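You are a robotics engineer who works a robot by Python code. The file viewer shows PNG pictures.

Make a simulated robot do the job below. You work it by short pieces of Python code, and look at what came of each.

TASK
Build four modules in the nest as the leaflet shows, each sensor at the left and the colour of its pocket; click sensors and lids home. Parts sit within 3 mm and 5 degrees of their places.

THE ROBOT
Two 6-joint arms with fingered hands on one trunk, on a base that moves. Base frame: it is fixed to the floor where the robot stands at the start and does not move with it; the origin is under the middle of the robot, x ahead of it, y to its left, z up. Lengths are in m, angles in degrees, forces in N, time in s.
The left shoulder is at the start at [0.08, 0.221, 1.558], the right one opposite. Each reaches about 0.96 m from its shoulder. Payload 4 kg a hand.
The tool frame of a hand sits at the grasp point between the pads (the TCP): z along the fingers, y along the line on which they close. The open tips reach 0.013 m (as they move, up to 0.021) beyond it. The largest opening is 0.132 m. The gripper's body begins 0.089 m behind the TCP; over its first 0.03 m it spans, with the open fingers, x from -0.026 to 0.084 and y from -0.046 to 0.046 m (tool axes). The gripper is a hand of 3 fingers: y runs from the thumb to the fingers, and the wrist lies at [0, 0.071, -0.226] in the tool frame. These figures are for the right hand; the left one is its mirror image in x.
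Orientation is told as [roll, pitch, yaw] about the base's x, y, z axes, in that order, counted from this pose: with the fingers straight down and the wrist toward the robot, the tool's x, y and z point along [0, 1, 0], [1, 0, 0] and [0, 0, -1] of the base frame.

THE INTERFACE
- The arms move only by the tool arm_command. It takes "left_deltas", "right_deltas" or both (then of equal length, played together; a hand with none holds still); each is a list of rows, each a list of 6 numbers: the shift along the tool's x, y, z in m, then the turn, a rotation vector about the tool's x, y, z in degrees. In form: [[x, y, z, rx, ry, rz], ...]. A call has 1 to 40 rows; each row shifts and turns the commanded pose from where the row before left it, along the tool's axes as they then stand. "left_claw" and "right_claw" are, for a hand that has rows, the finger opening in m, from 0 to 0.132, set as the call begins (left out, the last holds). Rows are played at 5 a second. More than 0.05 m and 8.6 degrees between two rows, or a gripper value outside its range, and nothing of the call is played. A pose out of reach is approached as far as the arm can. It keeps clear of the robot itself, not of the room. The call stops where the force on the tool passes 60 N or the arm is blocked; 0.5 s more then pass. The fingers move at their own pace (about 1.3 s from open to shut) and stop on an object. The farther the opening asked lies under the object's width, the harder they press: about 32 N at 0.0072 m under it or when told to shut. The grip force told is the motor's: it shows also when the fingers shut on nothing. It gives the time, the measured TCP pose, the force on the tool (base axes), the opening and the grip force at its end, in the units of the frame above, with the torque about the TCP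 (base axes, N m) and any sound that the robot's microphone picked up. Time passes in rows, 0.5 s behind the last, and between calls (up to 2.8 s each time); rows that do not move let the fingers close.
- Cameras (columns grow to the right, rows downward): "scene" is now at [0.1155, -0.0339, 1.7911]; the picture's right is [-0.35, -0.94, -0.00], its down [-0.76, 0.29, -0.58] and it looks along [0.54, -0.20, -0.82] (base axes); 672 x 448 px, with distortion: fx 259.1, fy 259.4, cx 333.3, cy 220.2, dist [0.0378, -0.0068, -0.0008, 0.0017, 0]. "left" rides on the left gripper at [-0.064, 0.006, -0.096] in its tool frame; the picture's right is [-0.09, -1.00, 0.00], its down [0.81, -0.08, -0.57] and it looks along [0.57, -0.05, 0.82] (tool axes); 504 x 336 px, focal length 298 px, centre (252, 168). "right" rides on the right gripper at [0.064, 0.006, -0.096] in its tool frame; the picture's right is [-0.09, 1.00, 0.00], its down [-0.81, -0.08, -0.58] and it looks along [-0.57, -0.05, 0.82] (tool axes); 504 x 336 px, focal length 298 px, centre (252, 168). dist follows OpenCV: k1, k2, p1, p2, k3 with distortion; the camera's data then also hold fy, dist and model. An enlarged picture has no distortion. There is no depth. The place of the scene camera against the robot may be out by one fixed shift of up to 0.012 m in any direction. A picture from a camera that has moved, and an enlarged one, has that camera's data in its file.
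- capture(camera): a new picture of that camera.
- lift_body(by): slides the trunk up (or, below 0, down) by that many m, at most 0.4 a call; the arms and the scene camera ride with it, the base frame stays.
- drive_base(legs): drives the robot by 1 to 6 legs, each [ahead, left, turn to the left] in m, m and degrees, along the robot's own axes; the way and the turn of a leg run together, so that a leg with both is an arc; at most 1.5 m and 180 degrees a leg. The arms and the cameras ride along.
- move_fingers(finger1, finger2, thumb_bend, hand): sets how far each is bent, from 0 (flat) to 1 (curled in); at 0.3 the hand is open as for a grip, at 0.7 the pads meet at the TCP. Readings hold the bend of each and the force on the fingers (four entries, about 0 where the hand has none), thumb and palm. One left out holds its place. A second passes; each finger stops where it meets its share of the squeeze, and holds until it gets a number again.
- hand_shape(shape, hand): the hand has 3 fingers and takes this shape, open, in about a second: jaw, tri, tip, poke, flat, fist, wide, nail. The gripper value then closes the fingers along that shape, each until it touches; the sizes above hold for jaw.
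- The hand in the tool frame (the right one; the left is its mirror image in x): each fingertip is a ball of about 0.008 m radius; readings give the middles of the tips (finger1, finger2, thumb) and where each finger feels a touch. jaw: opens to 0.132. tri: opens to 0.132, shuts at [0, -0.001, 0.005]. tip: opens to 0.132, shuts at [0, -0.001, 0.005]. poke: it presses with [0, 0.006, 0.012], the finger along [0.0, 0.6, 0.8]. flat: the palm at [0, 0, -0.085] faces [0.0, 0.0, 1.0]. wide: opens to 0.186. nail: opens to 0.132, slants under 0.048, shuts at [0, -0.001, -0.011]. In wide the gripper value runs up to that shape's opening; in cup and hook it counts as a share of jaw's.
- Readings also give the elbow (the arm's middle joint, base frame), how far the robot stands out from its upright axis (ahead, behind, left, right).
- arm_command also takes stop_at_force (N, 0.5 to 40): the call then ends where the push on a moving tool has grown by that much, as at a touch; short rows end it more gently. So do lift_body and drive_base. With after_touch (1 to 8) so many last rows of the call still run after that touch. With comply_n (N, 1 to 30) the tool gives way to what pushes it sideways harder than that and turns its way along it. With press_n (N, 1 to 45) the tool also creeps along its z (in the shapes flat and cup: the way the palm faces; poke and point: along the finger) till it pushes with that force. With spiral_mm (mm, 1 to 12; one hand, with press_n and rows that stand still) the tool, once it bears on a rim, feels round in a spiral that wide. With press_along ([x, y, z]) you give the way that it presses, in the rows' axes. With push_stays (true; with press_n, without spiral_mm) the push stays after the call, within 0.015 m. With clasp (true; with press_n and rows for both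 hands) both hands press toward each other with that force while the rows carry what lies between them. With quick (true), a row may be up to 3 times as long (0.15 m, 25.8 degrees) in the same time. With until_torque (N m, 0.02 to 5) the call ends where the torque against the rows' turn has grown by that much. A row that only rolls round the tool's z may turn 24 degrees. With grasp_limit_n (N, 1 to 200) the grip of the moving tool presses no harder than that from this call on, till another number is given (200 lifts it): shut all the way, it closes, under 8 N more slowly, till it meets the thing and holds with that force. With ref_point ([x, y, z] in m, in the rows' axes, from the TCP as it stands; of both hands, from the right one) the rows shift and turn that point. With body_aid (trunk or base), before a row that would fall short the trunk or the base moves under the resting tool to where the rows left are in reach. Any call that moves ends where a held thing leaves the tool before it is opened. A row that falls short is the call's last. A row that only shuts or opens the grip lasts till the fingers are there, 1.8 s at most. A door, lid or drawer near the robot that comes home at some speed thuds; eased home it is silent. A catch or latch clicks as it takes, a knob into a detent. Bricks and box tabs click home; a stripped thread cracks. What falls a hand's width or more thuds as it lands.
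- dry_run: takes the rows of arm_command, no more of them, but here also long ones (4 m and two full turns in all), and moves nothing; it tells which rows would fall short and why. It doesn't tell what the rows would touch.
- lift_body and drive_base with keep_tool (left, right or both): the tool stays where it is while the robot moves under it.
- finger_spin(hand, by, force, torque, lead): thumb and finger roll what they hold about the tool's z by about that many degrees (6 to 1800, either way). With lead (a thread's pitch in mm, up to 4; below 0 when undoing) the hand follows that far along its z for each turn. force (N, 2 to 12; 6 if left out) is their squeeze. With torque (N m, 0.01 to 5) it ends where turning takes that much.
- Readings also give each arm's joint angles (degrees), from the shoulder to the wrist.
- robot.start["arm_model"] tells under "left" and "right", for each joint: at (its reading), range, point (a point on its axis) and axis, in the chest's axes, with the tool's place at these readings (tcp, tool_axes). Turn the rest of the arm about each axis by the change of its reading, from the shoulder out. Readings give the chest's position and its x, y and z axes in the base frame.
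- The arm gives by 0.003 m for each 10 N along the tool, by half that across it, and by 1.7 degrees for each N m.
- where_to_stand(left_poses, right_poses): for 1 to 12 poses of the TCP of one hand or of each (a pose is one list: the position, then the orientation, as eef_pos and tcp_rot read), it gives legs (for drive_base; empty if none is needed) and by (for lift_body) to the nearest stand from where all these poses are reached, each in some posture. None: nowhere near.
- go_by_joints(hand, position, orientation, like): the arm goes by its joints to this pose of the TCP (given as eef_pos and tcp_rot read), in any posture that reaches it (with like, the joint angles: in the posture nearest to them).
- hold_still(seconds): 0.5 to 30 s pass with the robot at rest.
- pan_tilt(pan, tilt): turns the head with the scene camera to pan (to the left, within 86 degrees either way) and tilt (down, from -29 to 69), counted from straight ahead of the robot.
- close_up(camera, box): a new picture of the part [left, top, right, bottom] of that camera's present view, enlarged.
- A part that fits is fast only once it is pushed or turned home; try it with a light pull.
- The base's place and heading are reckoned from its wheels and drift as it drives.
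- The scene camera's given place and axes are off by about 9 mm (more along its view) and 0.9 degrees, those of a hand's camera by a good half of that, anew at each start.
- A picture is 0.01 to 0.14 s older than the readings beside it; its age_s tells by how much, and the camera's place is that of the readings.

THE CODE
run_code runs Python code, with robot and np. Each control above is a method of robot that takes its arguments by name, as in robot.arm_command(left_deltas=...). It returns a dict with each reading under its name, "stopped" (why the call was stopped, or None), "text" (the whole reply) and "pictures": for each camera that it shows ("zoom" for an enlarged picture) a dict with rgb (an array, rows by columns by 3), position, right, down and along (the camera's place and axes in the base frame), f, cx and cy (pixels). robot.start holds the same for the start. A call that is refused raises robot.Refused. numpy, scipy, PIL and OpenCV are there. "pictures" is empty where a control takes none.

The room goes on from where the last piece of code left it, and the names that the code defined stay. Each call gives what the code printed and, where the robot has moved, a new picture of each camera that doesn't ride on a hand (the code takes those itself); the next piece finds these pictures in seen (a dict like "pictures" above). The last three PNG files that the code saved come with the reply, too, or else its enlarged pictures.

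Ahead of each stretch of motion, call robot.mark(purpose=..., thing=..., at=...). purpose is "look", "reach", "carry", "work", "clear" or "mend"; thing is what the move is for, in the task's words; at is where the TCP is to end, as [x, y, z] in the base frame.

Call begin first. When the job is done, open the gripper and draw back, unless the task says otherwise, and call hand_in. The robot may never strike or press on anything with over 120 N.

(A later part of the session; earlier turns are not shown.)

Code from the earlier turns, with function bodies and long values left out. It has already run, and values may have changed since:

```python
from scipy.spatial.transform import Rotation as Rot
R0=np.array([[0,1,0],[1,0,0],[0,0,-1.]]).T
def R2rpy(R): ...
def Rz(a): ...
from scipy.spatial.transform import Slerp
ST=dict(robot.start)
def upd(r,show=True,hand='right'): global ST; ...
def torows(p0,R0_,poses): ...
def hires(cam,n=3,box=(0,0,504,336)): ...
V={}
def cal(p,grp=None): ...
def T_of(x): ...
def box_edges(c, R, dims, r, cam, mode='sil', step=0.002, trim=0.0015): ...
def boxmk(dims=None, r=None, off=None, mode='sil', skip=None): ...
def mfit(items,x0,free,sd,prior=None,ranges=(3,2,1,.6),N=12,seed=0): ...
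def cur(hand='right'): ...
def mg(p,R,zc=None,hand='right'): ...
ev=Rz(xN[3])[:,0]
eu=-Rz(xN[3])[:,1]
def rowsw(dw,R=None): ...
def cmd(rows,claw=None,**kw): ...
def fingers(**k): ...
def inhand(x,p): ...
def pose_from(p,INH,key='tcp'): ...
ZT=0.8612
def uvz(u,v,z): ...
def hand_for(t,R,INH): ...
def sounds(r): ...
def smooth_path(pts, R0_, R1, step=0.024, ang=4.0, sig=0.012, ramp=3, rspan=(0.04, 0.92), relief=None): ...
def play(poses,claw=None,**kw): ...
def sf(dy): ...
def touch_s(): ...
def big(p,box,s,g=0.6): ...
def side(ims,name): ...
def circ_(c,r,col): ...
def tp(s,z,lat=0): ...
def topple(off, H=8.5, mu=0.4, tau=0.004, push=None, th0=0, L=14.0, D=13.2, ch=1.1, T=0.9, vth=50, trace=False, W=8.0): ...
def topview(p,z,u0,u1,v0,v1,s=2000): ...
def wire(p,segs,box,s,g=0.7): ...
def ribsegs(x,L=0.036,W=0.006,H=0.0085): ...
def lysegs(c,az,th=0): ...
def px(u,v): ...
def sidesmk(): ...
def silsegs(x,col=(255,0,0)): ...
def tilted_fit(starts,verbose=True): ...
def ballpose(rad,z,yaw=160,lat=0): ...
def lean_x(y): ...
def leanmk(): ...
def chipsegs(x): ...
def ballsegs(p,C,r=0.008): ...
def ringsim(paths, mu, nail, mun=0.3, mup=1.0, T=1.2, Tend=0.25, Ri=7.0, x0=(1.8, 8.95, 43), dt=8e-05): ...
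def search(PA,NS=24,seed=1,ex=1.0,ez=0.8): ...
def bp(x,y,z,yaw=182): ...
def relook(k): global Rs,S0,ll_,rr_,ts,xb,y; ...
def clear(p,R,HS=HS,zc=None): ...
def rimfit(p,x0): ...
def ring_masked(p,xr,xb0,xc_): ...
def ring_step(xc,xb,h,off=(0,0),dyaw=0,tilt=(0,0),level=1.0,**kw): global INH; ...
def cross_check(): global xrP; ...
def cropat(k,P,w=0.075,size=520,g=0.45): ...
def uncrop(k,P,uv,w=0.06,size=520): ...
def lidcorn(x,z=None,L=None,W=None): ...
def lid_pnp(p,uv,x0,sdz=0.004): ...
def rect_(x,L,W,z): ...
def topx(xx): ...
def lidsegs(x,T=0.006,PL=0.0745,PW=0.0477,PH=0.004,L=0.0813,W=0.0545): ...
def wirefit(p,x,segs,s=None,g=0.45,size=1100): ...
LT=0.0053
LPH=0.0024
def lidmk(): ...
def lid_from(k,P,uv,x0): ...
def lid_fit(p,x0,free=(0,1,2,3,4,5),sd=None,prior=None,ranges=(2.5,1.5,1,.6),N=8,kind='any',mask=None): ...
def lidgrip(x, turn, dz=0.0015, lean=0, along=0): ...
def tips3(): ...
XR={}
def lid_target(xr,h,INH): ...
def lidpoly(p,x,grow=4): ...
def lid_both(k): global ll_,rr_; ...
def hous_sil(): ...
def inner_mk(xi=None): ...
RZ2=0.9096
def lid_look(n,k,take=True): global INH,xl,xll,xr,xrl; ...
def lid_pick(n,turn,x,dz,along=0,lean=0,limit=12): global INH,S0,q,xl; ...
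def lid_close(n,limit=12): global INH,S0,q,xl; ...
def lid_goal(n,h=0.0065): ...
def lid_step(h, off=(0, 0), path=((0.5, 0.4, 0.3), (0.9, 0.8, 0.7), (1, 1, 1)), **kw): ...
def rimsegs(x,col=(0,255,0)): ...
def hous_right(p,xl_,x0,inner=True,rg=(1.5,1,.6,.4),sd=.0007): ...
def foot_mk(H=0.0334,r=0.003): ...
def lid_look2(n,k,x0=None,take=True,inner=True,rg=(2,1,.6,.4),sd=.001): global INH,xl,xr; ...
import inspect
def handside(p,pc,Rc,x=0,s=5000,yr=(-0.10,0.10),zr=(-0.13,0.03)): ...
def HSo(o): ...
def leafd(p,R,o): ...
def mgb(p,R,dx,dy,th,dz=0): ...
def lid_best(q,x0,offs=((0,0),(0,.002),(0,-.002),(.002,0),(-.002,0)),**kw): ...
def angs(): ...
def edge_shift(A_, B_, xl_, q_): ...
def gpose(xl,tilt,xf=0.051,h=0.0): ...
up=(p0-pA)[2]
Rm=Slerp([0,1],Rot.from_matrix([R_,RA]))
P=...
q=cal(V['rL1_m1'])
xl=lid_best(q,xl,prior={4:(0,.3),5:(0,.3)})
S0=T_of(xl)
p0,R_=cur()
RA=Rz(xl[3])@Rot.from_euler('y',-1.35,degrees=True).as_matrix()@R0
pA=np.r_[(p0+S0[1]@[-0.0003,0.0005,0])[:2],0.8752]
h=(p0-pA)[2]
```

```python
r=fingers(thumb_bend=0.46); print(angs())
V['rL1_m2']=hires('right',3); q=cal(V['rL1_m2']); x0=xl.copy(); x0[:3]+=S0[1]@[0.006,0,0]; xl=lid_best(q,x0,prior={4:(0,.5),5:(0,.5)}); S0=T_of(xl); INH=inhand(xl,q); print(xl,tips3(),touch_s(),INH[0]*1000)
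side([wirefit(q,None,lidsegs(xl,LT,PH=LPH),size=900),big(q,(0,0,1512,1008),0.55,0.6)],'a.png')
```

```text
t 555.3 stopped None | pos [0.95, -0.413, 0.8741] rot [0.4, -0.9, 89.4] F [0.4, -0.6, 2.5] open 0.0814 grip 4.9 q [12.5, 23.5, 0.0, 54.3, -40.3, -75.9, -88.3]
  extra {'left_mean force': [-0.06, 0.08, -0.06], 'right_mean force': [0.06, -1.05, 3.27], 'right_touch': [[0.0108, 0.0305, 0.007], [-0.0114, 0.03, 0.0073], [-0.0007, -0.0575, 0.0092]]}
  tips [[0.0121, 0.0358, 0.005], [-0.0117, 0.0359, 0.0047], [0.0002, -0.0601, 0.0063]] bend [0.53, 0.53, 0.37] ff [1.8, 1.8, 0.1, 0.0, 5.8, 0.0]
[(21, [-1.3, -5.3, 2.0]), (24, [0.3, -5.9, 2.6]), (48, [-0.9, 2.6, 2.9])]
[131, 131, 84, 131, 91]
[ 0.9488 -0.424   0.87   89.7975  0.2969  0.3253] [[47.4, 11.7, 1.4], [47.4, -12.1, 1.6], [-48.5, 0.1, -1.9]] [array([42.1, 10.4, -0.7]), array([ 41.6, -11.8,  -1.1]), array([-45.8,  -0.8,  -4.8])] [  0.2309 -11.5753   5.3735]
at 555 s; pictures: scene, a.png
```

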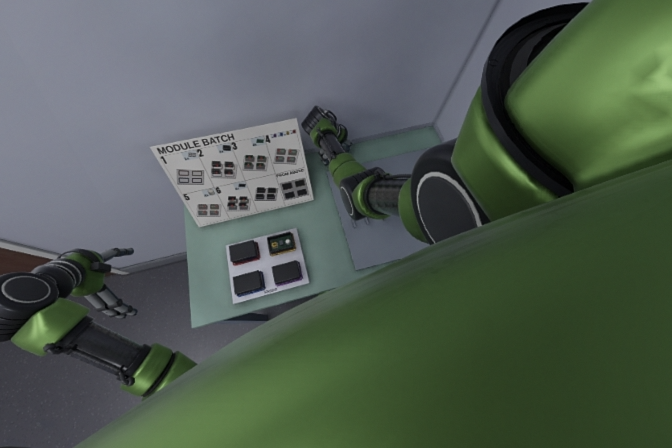

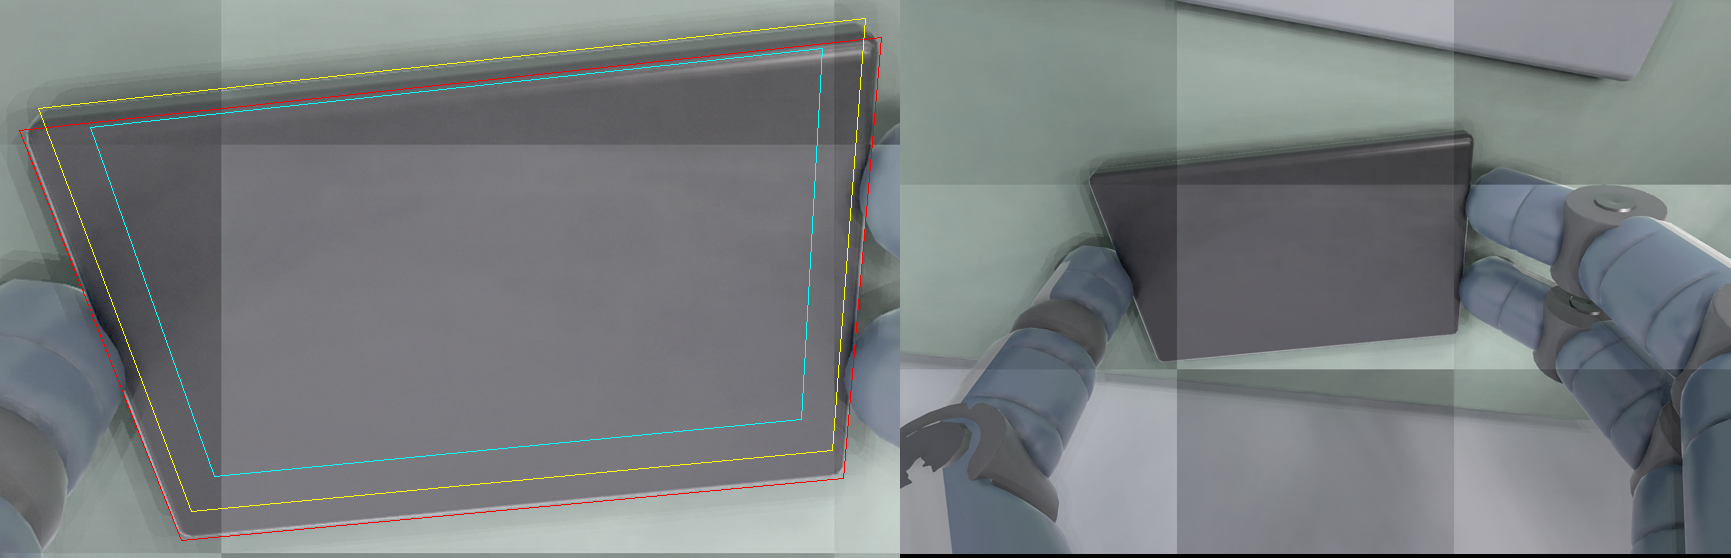

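```python
p0,R_=cur(); ex=Rz(xl[3])[:,0]
RA=Rz(xl[3])@Rot.from_euler('y',-4.4,degrees=True).as_matrix()@R0
ztab=(p0+R_@[0,-0.063,0.0147])[2]; print('table',ztab)
pA=np.r_[(xl[:3]+ex*0.004-RA@[0,0,0.0095])[:2],0]; pA[2]=0.8605-(RA@[0,-0.058,0.0134])[2]; print(pA,(pA-p0)*1000,leafd(pA,RA,0.132))
Rm=Slerp([0,1],Rot.from_matrix([R_,RA]))
P=[(np.r_[(p0+(pA-p0)*a)[:2],z_],Rm(a).as_matrix()) for a,z_ in ((0,p0[2]+0.002),(0.1,p0[2]+0.005),(0.5,pA[2]+0.003),(0.9,pA[2]+0.003),(1,pA[2]+0.0025))]
r=play(P,0.132); print(tips3(),(cur()[0]-pA)*1000)
r=fingers(thumb_bend=0.432); print(angs())
V['rL1_m3']=hires('right',3); q=cal(V['rL1_m3']); xl=lid_best(q,xl,prior={4:(0,.5),5:(0,.5)}); S0=T_of(xl); print(xl,tips3())
side([wirefit(q,None,lidsegs(xl,LT,PH=LPH),size=900),big(q,(0,0,1512,1008),0.55,0.6)],'a.png')
```

```text
table 0.8599098363741162
[ 0.9488 -0.4208  0.8783] [-0.3449 -8.2221  2.7812] leaflet 28(7) right wall 369(13) back wall 25(7) 40(j5,el55)
rows 5 ik ((np.float64(38.8), 5, 1), array([ 15.,  24.,   0.,  55., -36., -75., -92.]))
t 556.6 stopped None | pos [0.9473, -0.4235, 0.8798] rot [-0.1, -4.6, 89.6] F [0.4, -0.2, -0.7] open 0.1317 grip 0.0 q [15.2, 22.8, 0.0, 56.8, -36.1, -75.3, -92.3]
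  extra {"right joints allow a turn about the tool's z of": [50.0, -60.0]}
  tips [[0.0123, 0.0745, 0.0049], [-0.012, 0.0742, 0.0048], [-0.0006, -0.0743, 0.0041]] ff [0.0, 0.0, 0.1, 0.0, 0.1, 0.1]
[[76.5, 12.4, 11.4], [76.1, -11.9, 11.6], [-71.8, -0.2, -0.8]] [-0.2269 -1.4104  1.4739]
t 558.0 stopped None | pos [0.947, -0.4235, 0.8797] rot [-0.1, -4.6, 89.6] F [0.6, 0.0, 0.3] open 0.1279 grip 0.0 q [15.2, 22.8, 0.0, 56.8, -36.0, -75.3, -92.3]
  extra {'left_mean force': [-0.15, 0.09, -0.16], 'right_mean force': [-0.02, 0.16, 0.08]}
  tips [[0.0123, 0.0745, 0.0049], [-0.012, 0.0742, 0.0048], [-0.0004, -0.0682, 0.0045]] bend [0.3, 0.3, 0.35] ff [0.0, 0.0, 0.0, 0.0, 0.0, 0.0]
[None, None, None]
[148, 148, 107, 99, 148]
[ 0.9489 -0.4255  0.8694 89.6895  0.3604 -0.0788] [[78.0, 12.8, 11.3], [77.7, -11.4, 11.6], [-64.3, 0.4, 0.2]]
at 558 s; pictures: scene, a.png
```

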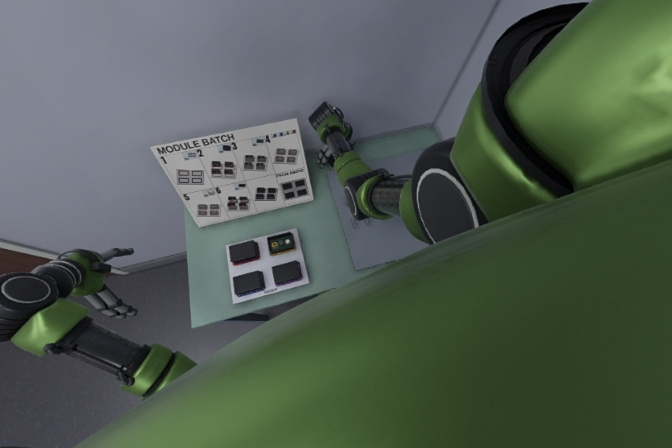

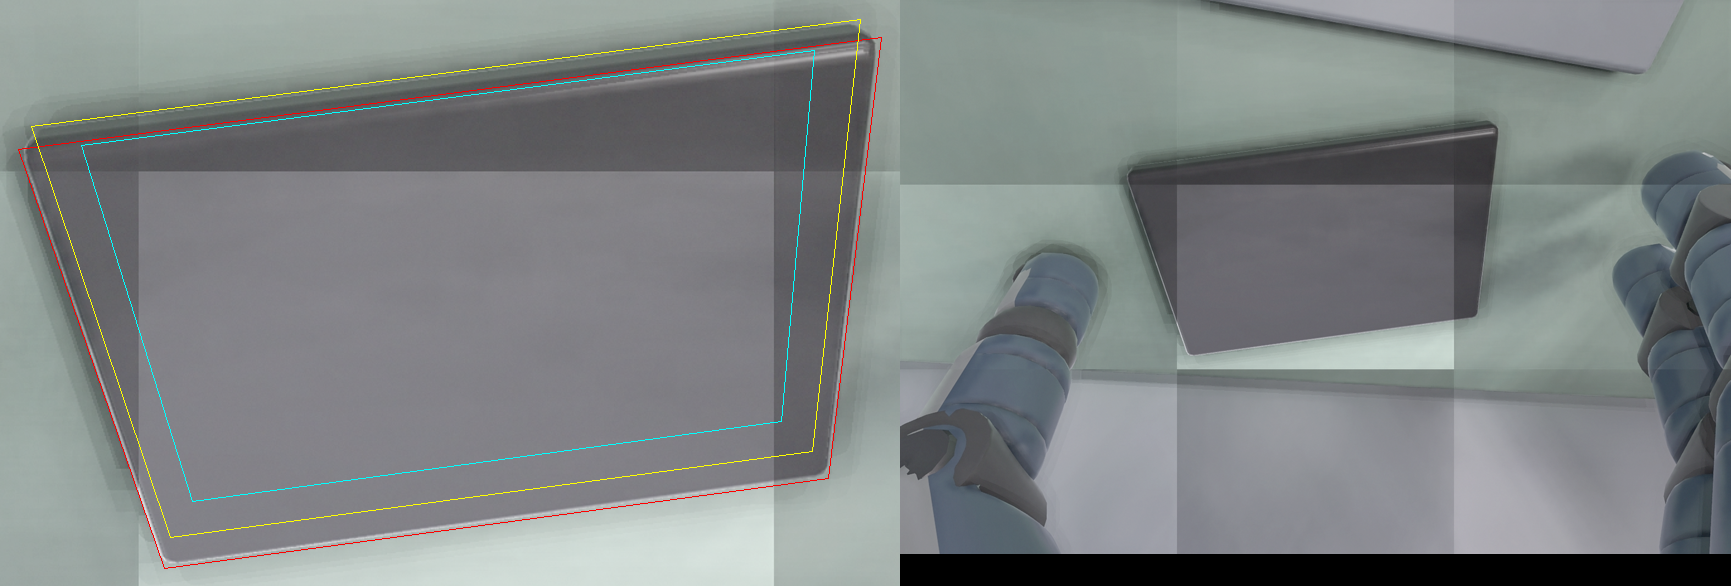

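```python
r=cmd(rowsw([[0,0,-0.0002]]*5)+[[0.]*6]*2); print(r['right_bend'],angs(),tips3())
r=cmd(rowsw([[0,0,-0.0008]]*4),stop_at_force=1.5); print(r['right_bend'],angs(),tips3())
```

```text
t 559.9 stopped None | pos [0.9482, -0.4224, 0.8772] rot [-0.1, -4.5, 89.6] F [0.9, 0.1, 0.4] open 0.1143 grip 0.4 q [15.2, 22.9, 0.0, 56.4, -36.1, -75.0, -92.0]
  extra {'left_mean force': [-0.09, -0.15, -0.13], 'right_mean force': [0.26, 0.52, 0.36], 'right_touch': [None, None, [0.0023, -0.061, 0.0131]], "right joints allow a turn about the tool's z of": [50.0, -60.0]}
  tips [[0.0123, 0.0745, 0.0049], [-0.012, 0.0742, 0.0048], [-0.0002, -0.0551, 0.0045]] ff [0.0, 0.0, 0.0, 0.1, 1.4, 0.1]
[0.3, 0.3, 0.42] [None, None, (56, [2.5, -5.9, 8.6])] [[78.9, 13.0, 9.7], [78.6, -11.3, 10.0], [-50.3, 0.7, 0.0]]
t 561.0 stopped stopped in row 3 (right hand): the force on the tool changed by as much as was asked; the commanded pose now lies on the row's line, as far along as the tool got | pos [0.9478, -0.4214, 0.8783] rot [-0.2, -4.4, 89.5] F [0.0, 0.5, 3.2] open 0.1113 grip 2.1 q [15.1, 23.0, 0.0, 56.3, -36.3, -75.1, -91.9]
  extra {'right_touch': [None, None, [0.0004, -0.0563, 0.0142]], "right joints allow a turn about the tool's z of": [50.0, -60.0], 'stopped in row 3 (right hand)': "the force on the tool changed by as much as was asked; the commanded pose now lies on the row's line, as far along as the tool got"}
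  tips [[0.0123, 0.0745, 0.0049], [-0.012, 0.0742, 0.0048], [0.0004, -0.0508, 0.0054]] ff [0.0, 0.0, 0.0, 0.1, 4.1, 0.0]
[0.3, 0.3, 0.42] [None, None, (58, [0.0, -5.5, 8.8])] [[78.8, 12.9, 10.7], [78.4, -11.4, 11.0], [-46.2, 1.3, 1.1]]
at 561 s; pictures: scene
```

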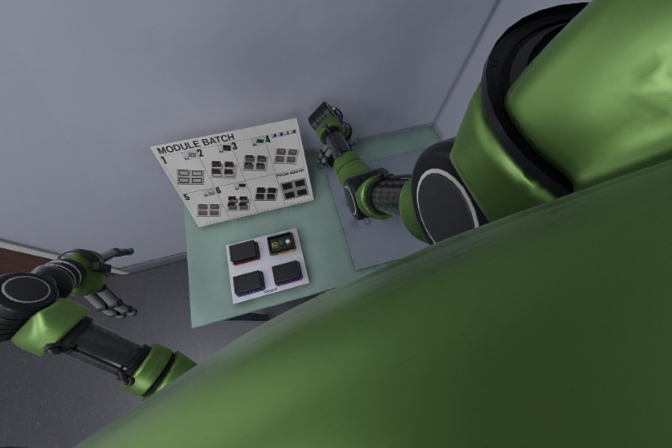

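```python
r=cmd([[0.,0.,0.,0.55,0.,0.],[0.]*6],ref_point=[0,-0.056,0.014]); print(angs())
r=fingers(finger1=0.70,finger2=0.70); print(angs())
V['rL1_m4']=hires('right',3); q=cal(V['rL1_m4']); xl=lid_best(q,xl,prior={4:(0,.5),5:(0,.5)}); S0=T_of(xl); INH=inhand(xl,q); print(xl,tips3(),touch_s())
side([wirefit(q,None,lidsegs(xl,LT,PH=LPH),size=900),big(q,(0,0,1512,1008),0.55,0.6)],'a.png')
```

```text
t 561.8 stopped None | pos [0.9491, -0.4225, 0.8755] rot [-0.1, -4.3, 89.5] F [-0.5, -0.6, 0.7] open 0.1155 grip 0.7 q [15.0, 23.2, 0.0, 55.8, -36.5, -74.8, -91.6]
  extra {'right_touch': [None, None, [0.0006, -0.0609, 0.0122]], "right joints allow a turn about the tool's z of": [50.0, -60.0]}
  tips [[0.0123, 0.0745, 0.0049], [-0.012, 0.0742, 0.0048], [0.0006, -0.0546, 0.0032]] ff [0.0, 0.0, 0.1, 0.0, 0.9, 0.0]
[None, None, (55, [0.0, -6.3, 9.0])]
t 563.2 stopped None | pos [0.9468, -0.4216, 0.8759] rot [-0.1, -4.2, 89.5] F [-0.5, 0.8, 0.7] open 0.0887 grip 0.3 q [15.0, 23.0, 0.0, 55.9, -36.5, -74.9, -91.6]
  extra {'left_mean force': [-0.01, 0.03, -0.03], 'right_mean force': [-0.13, -0.33, 1.71], 'right_touch': [None, None, [0.001, -0.0618, 0.0121]]}
  tips [[0.0122, 0.0468, 0.0117], [-0.0116, 0.0449, 0.0117], [0.0, -0.0562, 0.0035]] bend [0.45, 0.46, 0.44] ff [0.0, 0.0, 0.0, 0.0, 1.3, 0.2]
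[None, None, (57, [1.0, -5.6, 8.6])]
[102, 117, 60, 82, 100]
[ 0.9482 -0.4267  0.868  88.4916 -0.6637 -0.1168] [[53.3, 13.6, 1.5], [51.9, -10.2, 1.1], [-49.8, -0.6, 2.2]] [None, None, array([-54.8,   0.4,  -6.8])]
at 563 s; pictures: scene, a.png
```

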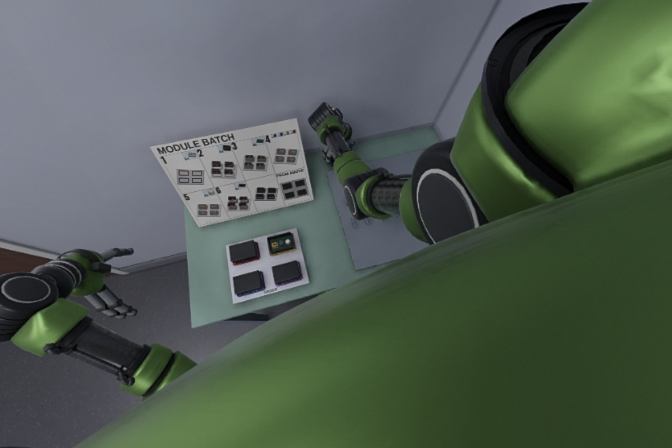

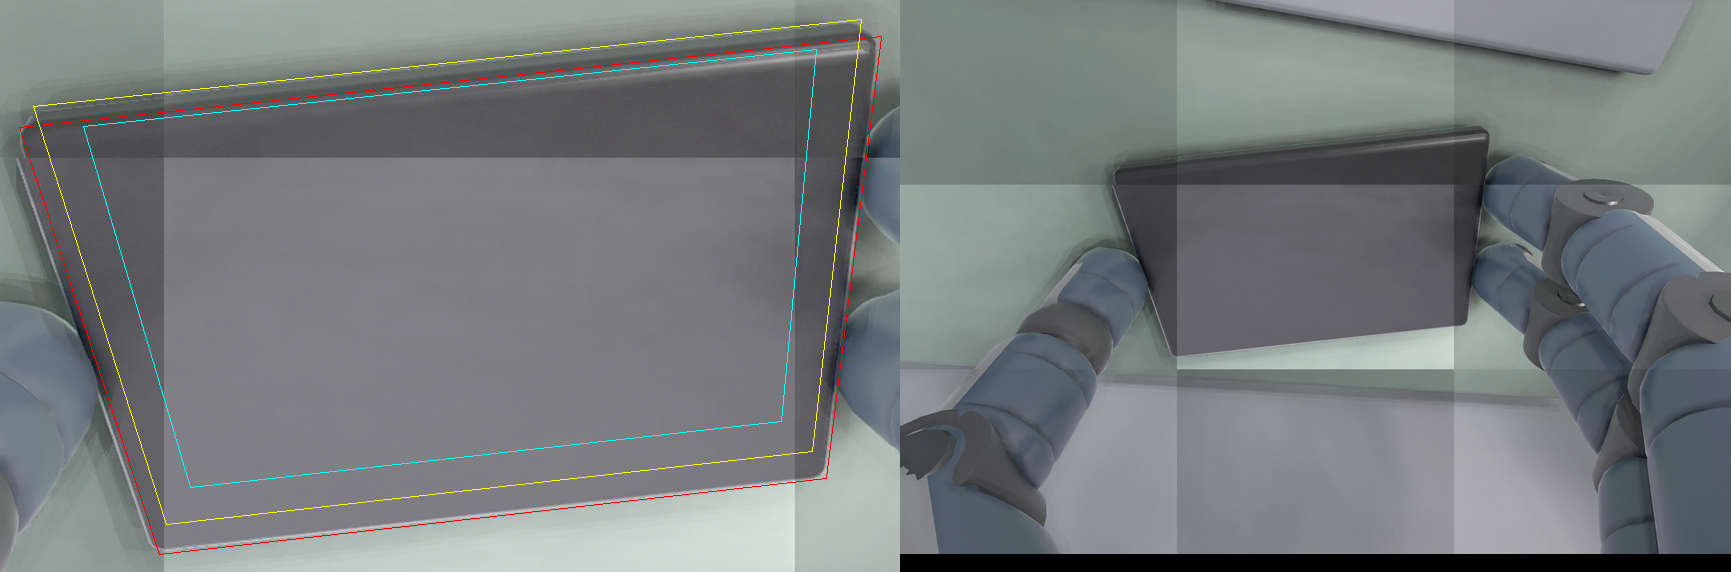

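```python
r=upd(robot.hold_still(seconds=0.8)); print(angs(),r['right_bend'],r['right_finger forces'],r['right_fingertips'])
V['rL1_m5']=hires('right',3); q=cal(V['rL1_m5']); xl=lid_best(q,np.r_[xl[:2],0.869,89,0,0],prior={4:(0,.5),5:(0,.5)}); S0=T_of(xl); INH=inhand(xl,q); print(xl,tips3(),touch_s())
side([wirefit(q,None,lidsegs(xl,LT,PH=LPH),size=900),big(q,(0,0,1512,1008),0.55,0.6)],'a.png')
```

```text
t 564.2 stopped None | pos [0.9479, -0.4225, 0.8781] rot [-0.1, -4.0, 89.4] F [-0.6, 0.7, 1.7] open 0.0808 grip 7.2 q [14.9, 23.0, 0.0, 56.0, -36.7, -75.0, -91.5]
  extra {'left_mean force': [-0.02, -0.12, 0.02], 'right_mean force': [-0.52, 0.55, 2.87], 'right_touch': [[0.0115, 0.0321, 0.0114], [-0.0114, 0.033, 0.0103], [0.0003, -0.0532, 0.0069]]}
[(-1, [-0.6, -6.4, -0.1]), (-6, [0.9, -5.3, -0.6]), (41, [0.2, 3.3, 2.9])] [0.5, 0.5, 0.41] [3.1, 3.6, 0.1, 0.0, 8.6, 0.0] [[0.0121, 0.0385, 0.0115], [-0.0123, 0.0383, 0.0109], [0.0001, -0.0565, 0.004]]
[84, 83, 84, 80, 123]
[ 0.948  -0.4303  0.8706 88.579   0.2709 -0.287 ] [[47.3, 12.8, -1.0], [47.5, -11.6, -0.3], [-47.7, -0.8, 0.4]] [array([41. , 12. , -1.3]), array([ 42.2, -10.8,  -0. ]), array([-44.3,  -0.6,  -2.3])]
at 564 s; pictures: scene, a.png
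```

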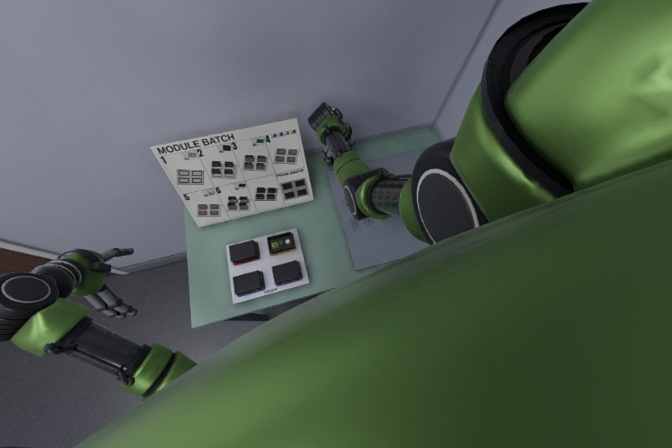

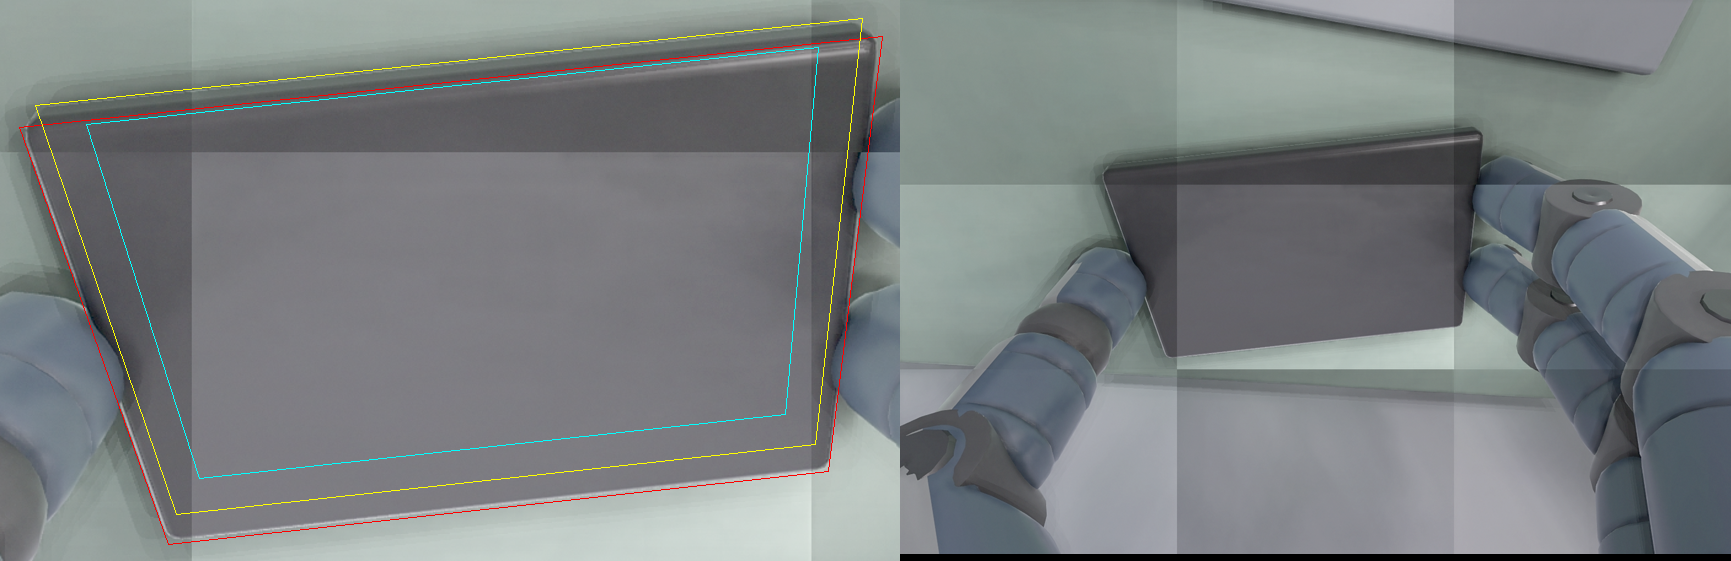

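```python
robot.mark(purpose='carry',thing='last lid',at=[0.738,-0.063,0.93])
r=cmd(rowsw([[0,0,0.002],[0,0,0.003],[0,0,0.004]])); print(angs(),r['right_bend'])
V['rL1_u3']=hires('right',3); q=cal(V['rL1_u3']); xl=lid_best(q,pose_from(q,INH),prior={4:(0,1),5:(0,1)}); S0=T_of(xl); INH=inhand(xl,q); print(xl,tips3(),touch_s(),INH[0]*1000)
print(edge_shift(V['rL1_m5'],V['rL1_u3'],xl,q))
side([wirefit(q,None,lidsegs(xl,LT,PH=LPH),size=900),big(q,(0,0,1512,1008),0.55,0.6)],'a.png')
```

```text
t 565.3 stopped None | pos [0.948, -0.4213, 0.8852] rot [-0.1, -4.3, 89.6] F [0.0, -0.4, -0.7] open 0.0808 grip 6.5 q [15.0, 22.5, 0.0, 58.2, -36.2, -76.4, -92.8]
  extra {'right_touch': [[0.0118, 0.0315, 0.01], [-0.0108, 0.0322, 0.0116], [-0.0001, -0.0496, 0.0056]], "right joints allow a turn about the tool's z of": [60.0, -60.0]}
  tips [[0.0121, 0.0385, 0.0115], [-0.0123, 0.0383, 0.0109], [0.0001, -0.0565, 0.004]] ff [3.2, 3.6, 0.0, 0.1, 6.5, 0.1]
[(-12, [-0.3, -7.0, -1.5]), (7, [1.5, -6.1, 0.7]), (13, [-0.2, 6.9, 1.6])] [0.5, 0.5, 0.41]
[107, 113, 111, 109, 101]
[ 0.9483 -0.4291  0.879  88.6806 -0.714  -1.0709] [[47.4, 12.5, -1.2], [47.6, -11.9, -0.9], [-47.6, -1.0, 0.6]] [array([40.4, 12.1, -0.1]), array([ 41.5, -10.5,  -1.9]), array([-40.7,  -1.1,  -0.6])] [ 0.3815 -8.9606  7.3951]
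[('near', [1.4, 1.0]), ('far', [-0.9, -1.9]), ('right', [1.5]), ('right2', [-0.4]), ('left', [-1.3]), ('left2', [0.7])]
at 565 s; pictures: scene, a.png
```

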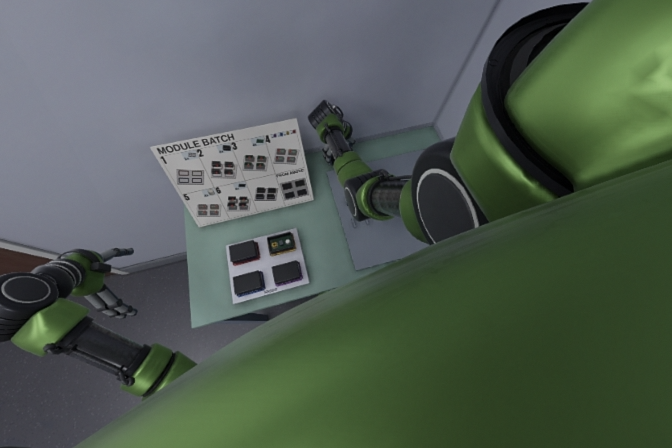

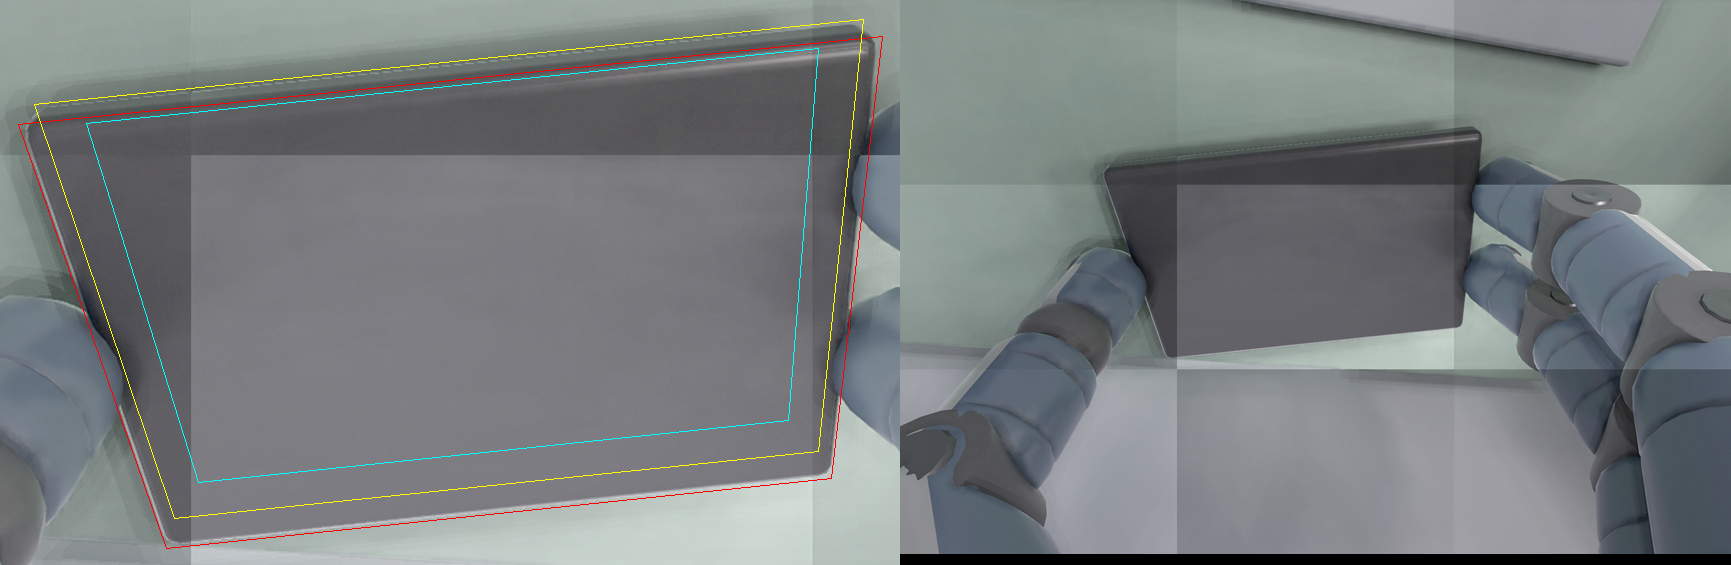

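```python
q5=cal(V['rL1_m5']); x5=lid_best(q5,np.r_[0.948,-0.4303,0.8700,88.6,0,0],free=(0,1,2,3)); INH=inhand(x5,q5); INH5=INH; print(x5,INH[0]*1000)
p0,R_=cur(); p1=p0+[0,0,0.062]-0.045*eu-0.003*ev
PATH=smooth_path([p0,p0+[0,0,0.022]-0.004*eu,p1],R_,R_,step=0.014,sig=0.012,ramp=2); print(leafd(p1,R_,0.10))
r=play(PATH); print(angs())
V['rL1_u4']=hires('right',3); q=cal(V['rL1_u4']); print(edge_shift(V['rL1_u3'],V['rL1_u4'],pose_from(q,INH),q))
pt,Rt=hand_for(np.r_[XR['yel'][:2],RZ2+LT+LPH+0.012],Rz(XR['yel'][3]),INH); print(pt,R2rpy(Rt))
print([mgb(pt+[0,0,h],Rt,-0.225,0.125,0) for h in (-0.012,0,0.03,0.06)])
big(q,(0,0,1512,1008),0.6,0.6).save('a.png')
```

```text
[119, 119, 104, 119, 105]
[ 0.9481 -0.4302  0.8704 88.4422  0.      0.    ] [ 0.0541 -8.7964  7.6345]
leaflet 51(12) right wall 372(13) back wall 71(7) 27(j5,el82)
rows 8 ik ((np.float64(26.7), 5, 7), array([  15.,   13.,    0.,   82.,  -35.,  -88., -101.]))
t 567.2 stopped None | pos [0.9046, -0.4122, 0.948] rot [-0.2, -4.3, 89.6] F [-0.2, -0.4, 0.0] open 0.0808 grip 6.2 q [14.9, 13.0, 0.0, 82.5, -35.0, -88.4, -101.3]
  extra {'right_touch': [[0.012, 0.0323, 0.0105], [-0.0108, 0.0321, 0.0109], [-0.0002, -0.0502, 0.0062]], "right joints allow a turn about the tool's z of": [50.0, -60.0]}
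  tips [[0.0121, 0.0385, 0.0115], [-0.0123, 0.0383, 0.0109], [0.0001, -0.0565, 0.004]] ff [3.1, 3.6, 0.0, 0.0, 6.7, 0.0]
[(-9, [-0.1, -6.2, -1.0]), (0, [1.5, -6.2, 0.0]), (19, [-0.3, 6.3, 2.2])]
[('near', [0.9, 0.5]), ('far', [-0.8, 0.0]), ('right', [-0.6]), ('right2', [-0.4]), ('left', [0.3]), ('left2', [-0.4])]
[ 0.7383 -0.064   0.9375] [-0.1243 -4.0243 75.648 ]
['15(j5,el50)', '13(j5,el53)', '8(j5,el60)', '4(j5,el65)']
at 567 s; pictures: scene, a.png
```

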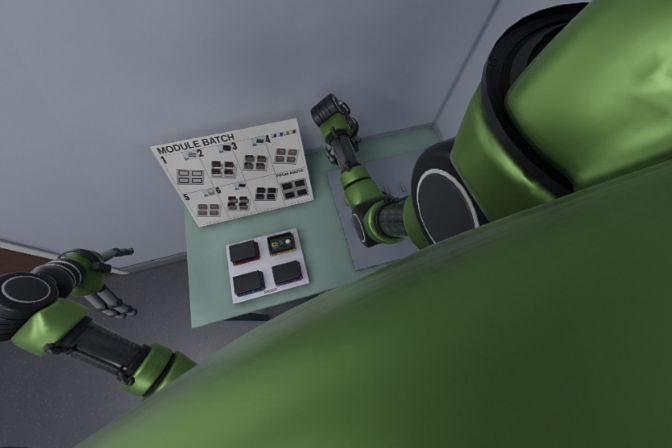

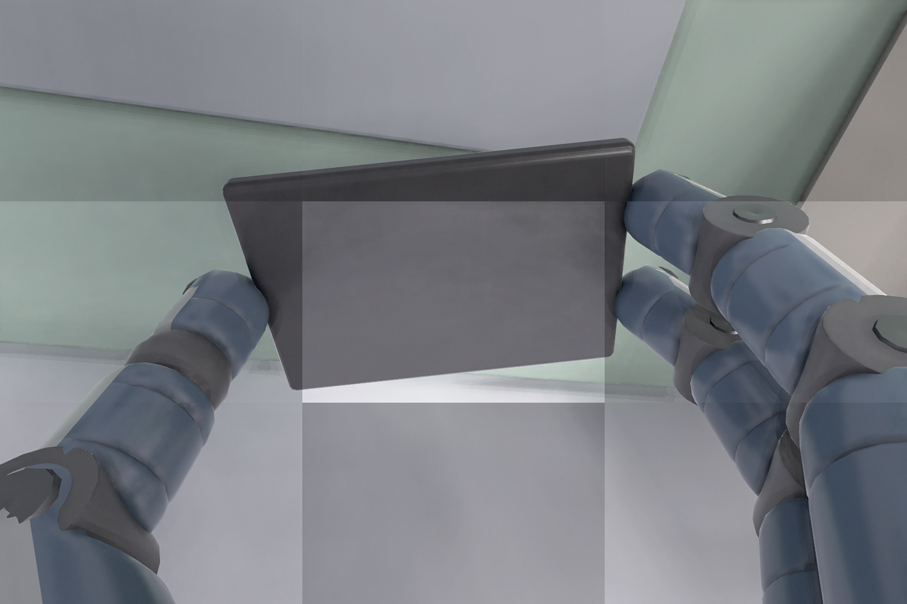

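```python
B0_=ST['robot x, y, heading']
r=upd(robot.drive_base(legs=[[-0.225,0.125,0]])); print(B0_,r['robot x, y, heading'],r['stopped'],sounds(r),angs(),r['right_finger forces'])
V['rL1_u5']=hires('right',3); q=cal(V['rL1_u5']); print(edge_shift(V['rL1_u4'],V['rL1_u5'],pose_from(q,INH),q))
V['lL1_u5']=hires('left',3)
big(q,(0,0,1512,1008),0.6,0.6).save('a.png'); big(cal(V['lL1_u5']),(0,0,1512,1008),0.7,0.6).save('b.png')
```

```text
t 569.9 stopped None | pos [0.669, -0.3043, 0.9475] rot [-0.1, -4.3, 89.7] F [-0.1, 0.4, 0.9] open 0.0808 grip 6.7 q [14.9, 13.1, 0.0, 82.5, -35.0, -88.4, -101.3]
  extra {'right_touch': [[0.0119, 0.0314, 0.0109], [-0.0106, 0.0317, 0.0103], [-0.0001, -0.0507, 0.0065]]}
[0.3495, -0.0581, 4.7] [0.1055, 0.0524, 4.6] None [] [(-5, [-0.2, -7.1, -0.6]), (-5, [1.7, -6.6, -0.6]), (23, [-0.2, 5.8, 2.5])] [3.1, 3.6, 0.0, 0.0, 6.7, 0.0]
[('near', [-0.1, 0.0]), ('far', [0.1, -0.4]), ('right', [-0.1]), ('right2', [-0.4]), ('left', [0.0]), ('left2', [0.3])]
at 570 s; pictures: scene, a.png, b.png
```

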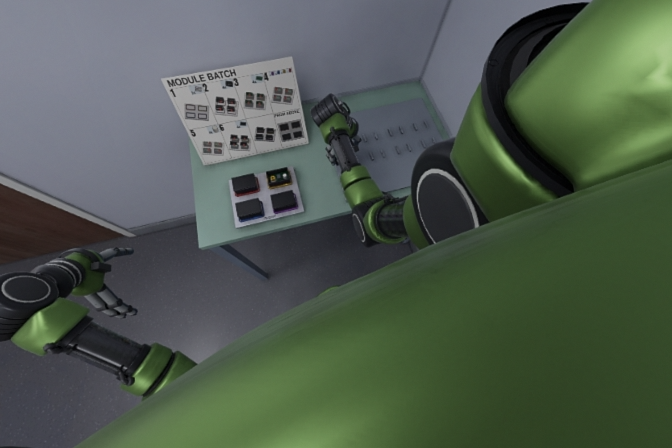

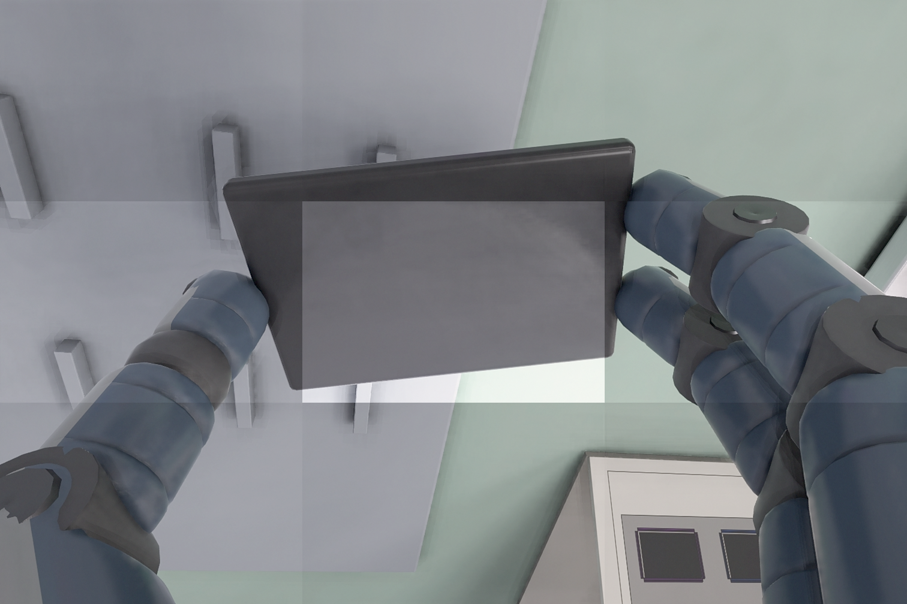

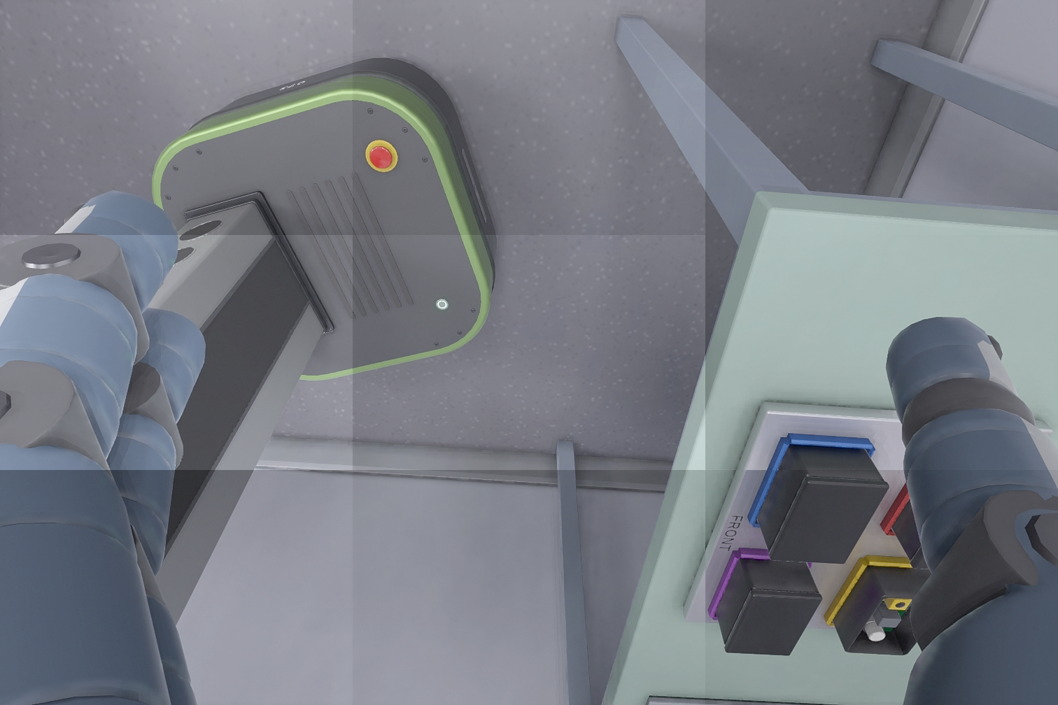

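```python
pt,Rt=hand_for(np.r_[XR['yel'][:2],RZ2+LT+LPH+0.015],Rz(XR['yel'][3]),INH); p0,R_=cur()
PATH=smooth_path([p0,p0+(pt-p0)*0.6+[0,0,0.008],pt+(p0-pt)*0.12+[0,0,0.007],pt],R_,Rt,step=0.02,ang=3,sig=0.015,ramp=3)
print([mg(*P_) for P_ in PATH[::3]],leafd(pt,Rt,0.1))
r=play(PATH); print(angs(),sounds(r))
V['rL1_i1']=hires('right',3); q=rr_=cal(V['rL1_i1']); print(edge_shift(V['rL1_u5'],V['rL1_i1'],pose_from(q,INH),q))
xl=pose_from(q,INH); xr=np.r_[XR['yel'][:2],RZ2,XR['yel'][3],0,0]
wire(q,rimsegs(xr)+lidsegs(xl,LT,PH=LPH)[:2],np.array([200,0,1300,700]),1.3,0.55).save('a.png')
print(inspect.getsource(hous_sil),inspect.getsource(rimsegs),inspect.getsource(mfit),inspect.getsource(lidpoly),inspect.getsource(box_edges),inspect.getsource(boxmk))
```

```text
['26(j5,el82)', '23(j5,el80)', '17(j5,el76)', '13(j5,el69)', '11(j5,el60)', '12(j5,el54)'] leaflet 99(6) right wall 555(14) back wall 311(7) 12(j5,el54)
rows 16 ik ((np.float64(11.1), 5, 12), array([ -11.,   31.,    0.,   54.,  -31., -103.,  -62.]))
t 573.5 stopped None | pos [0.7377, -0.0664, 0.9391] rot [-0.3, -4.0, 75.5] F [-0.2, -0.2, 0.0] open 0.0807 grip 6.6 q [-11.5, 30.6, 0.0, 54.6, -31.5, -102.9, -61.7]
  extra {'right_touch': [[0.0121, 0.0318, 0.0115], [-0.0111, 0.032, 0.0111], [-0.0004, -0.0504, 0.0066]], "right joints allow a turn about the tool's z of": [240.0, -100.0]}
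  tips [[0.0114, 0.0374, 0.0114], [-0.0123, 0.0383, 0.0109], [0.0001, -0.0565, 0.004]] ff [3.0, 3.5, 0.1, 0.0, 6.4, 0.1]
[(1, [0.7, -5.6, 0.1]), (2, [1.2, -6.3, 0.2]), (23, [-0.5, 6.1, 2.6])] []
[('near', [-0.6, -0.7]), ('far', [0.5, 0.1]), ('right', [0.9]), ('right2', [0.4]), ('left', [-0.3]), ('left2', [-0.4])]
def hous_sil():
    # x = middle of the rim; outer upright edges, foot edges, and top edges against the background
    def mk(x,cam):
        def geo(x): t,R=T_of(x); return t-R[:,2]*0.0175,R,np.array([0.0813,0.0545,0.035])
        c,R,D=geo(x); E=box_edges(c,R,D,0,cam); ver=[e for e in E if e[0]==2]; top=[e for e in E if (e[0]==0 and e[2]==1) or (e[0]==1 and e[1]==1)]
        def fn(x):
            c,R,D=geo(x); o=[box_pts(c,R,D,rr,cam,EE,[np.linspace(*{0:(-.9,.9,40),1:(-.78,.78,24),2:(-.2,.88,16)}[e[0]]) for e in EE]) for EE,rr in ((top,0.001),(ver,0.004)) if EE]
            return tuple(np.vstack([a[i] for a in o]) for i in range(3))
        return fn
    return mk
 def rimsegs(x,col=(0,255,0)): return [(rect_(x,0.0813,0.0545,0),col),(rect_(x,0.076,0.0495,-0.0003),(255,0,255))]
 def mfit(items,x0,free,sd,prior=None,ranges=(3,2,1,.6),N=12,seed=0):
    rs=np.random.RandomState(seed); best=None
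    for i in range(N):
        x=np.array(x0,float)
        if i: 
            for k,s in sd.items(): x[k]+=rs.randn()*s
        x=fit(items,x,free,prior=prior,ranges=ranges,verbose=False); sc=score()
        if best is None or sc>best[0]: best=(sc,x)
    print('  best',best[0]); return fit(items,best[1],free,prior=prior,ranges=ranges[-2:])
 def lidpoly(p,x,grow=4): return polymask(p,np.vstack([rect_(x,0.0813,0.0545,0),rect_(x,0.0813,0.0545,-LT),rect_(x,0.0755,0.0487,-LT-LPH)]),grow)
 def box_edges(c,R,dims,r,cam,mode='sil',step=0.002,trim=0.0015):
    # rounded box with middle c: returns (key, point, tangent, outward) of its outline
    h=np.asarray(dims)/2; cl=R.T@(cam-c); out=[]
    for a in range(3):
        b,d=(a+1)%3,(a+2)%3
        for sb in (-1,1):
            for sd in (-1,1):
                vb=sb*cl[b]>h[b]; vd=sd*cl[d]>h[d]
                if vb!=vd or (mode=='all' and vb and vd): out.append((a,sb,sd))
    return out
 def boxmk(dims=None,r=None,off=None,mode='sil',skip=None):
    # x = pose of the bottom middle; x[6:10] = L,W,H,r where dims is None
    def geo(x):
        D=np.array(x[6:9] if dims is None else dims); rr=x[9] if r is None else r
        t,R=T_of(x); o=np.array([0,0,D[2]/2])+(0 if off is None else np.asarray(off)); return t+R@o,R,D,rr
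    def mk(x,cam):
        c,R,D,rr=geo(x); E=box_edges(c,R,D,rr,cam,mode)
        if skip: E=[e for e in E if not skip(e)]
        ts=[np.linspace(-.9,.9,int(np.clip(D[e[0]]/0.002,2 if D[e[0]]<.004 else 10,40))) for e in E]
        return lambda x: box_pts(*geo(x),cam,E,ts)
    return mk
at 573 s; pictures: scene, a.png
```

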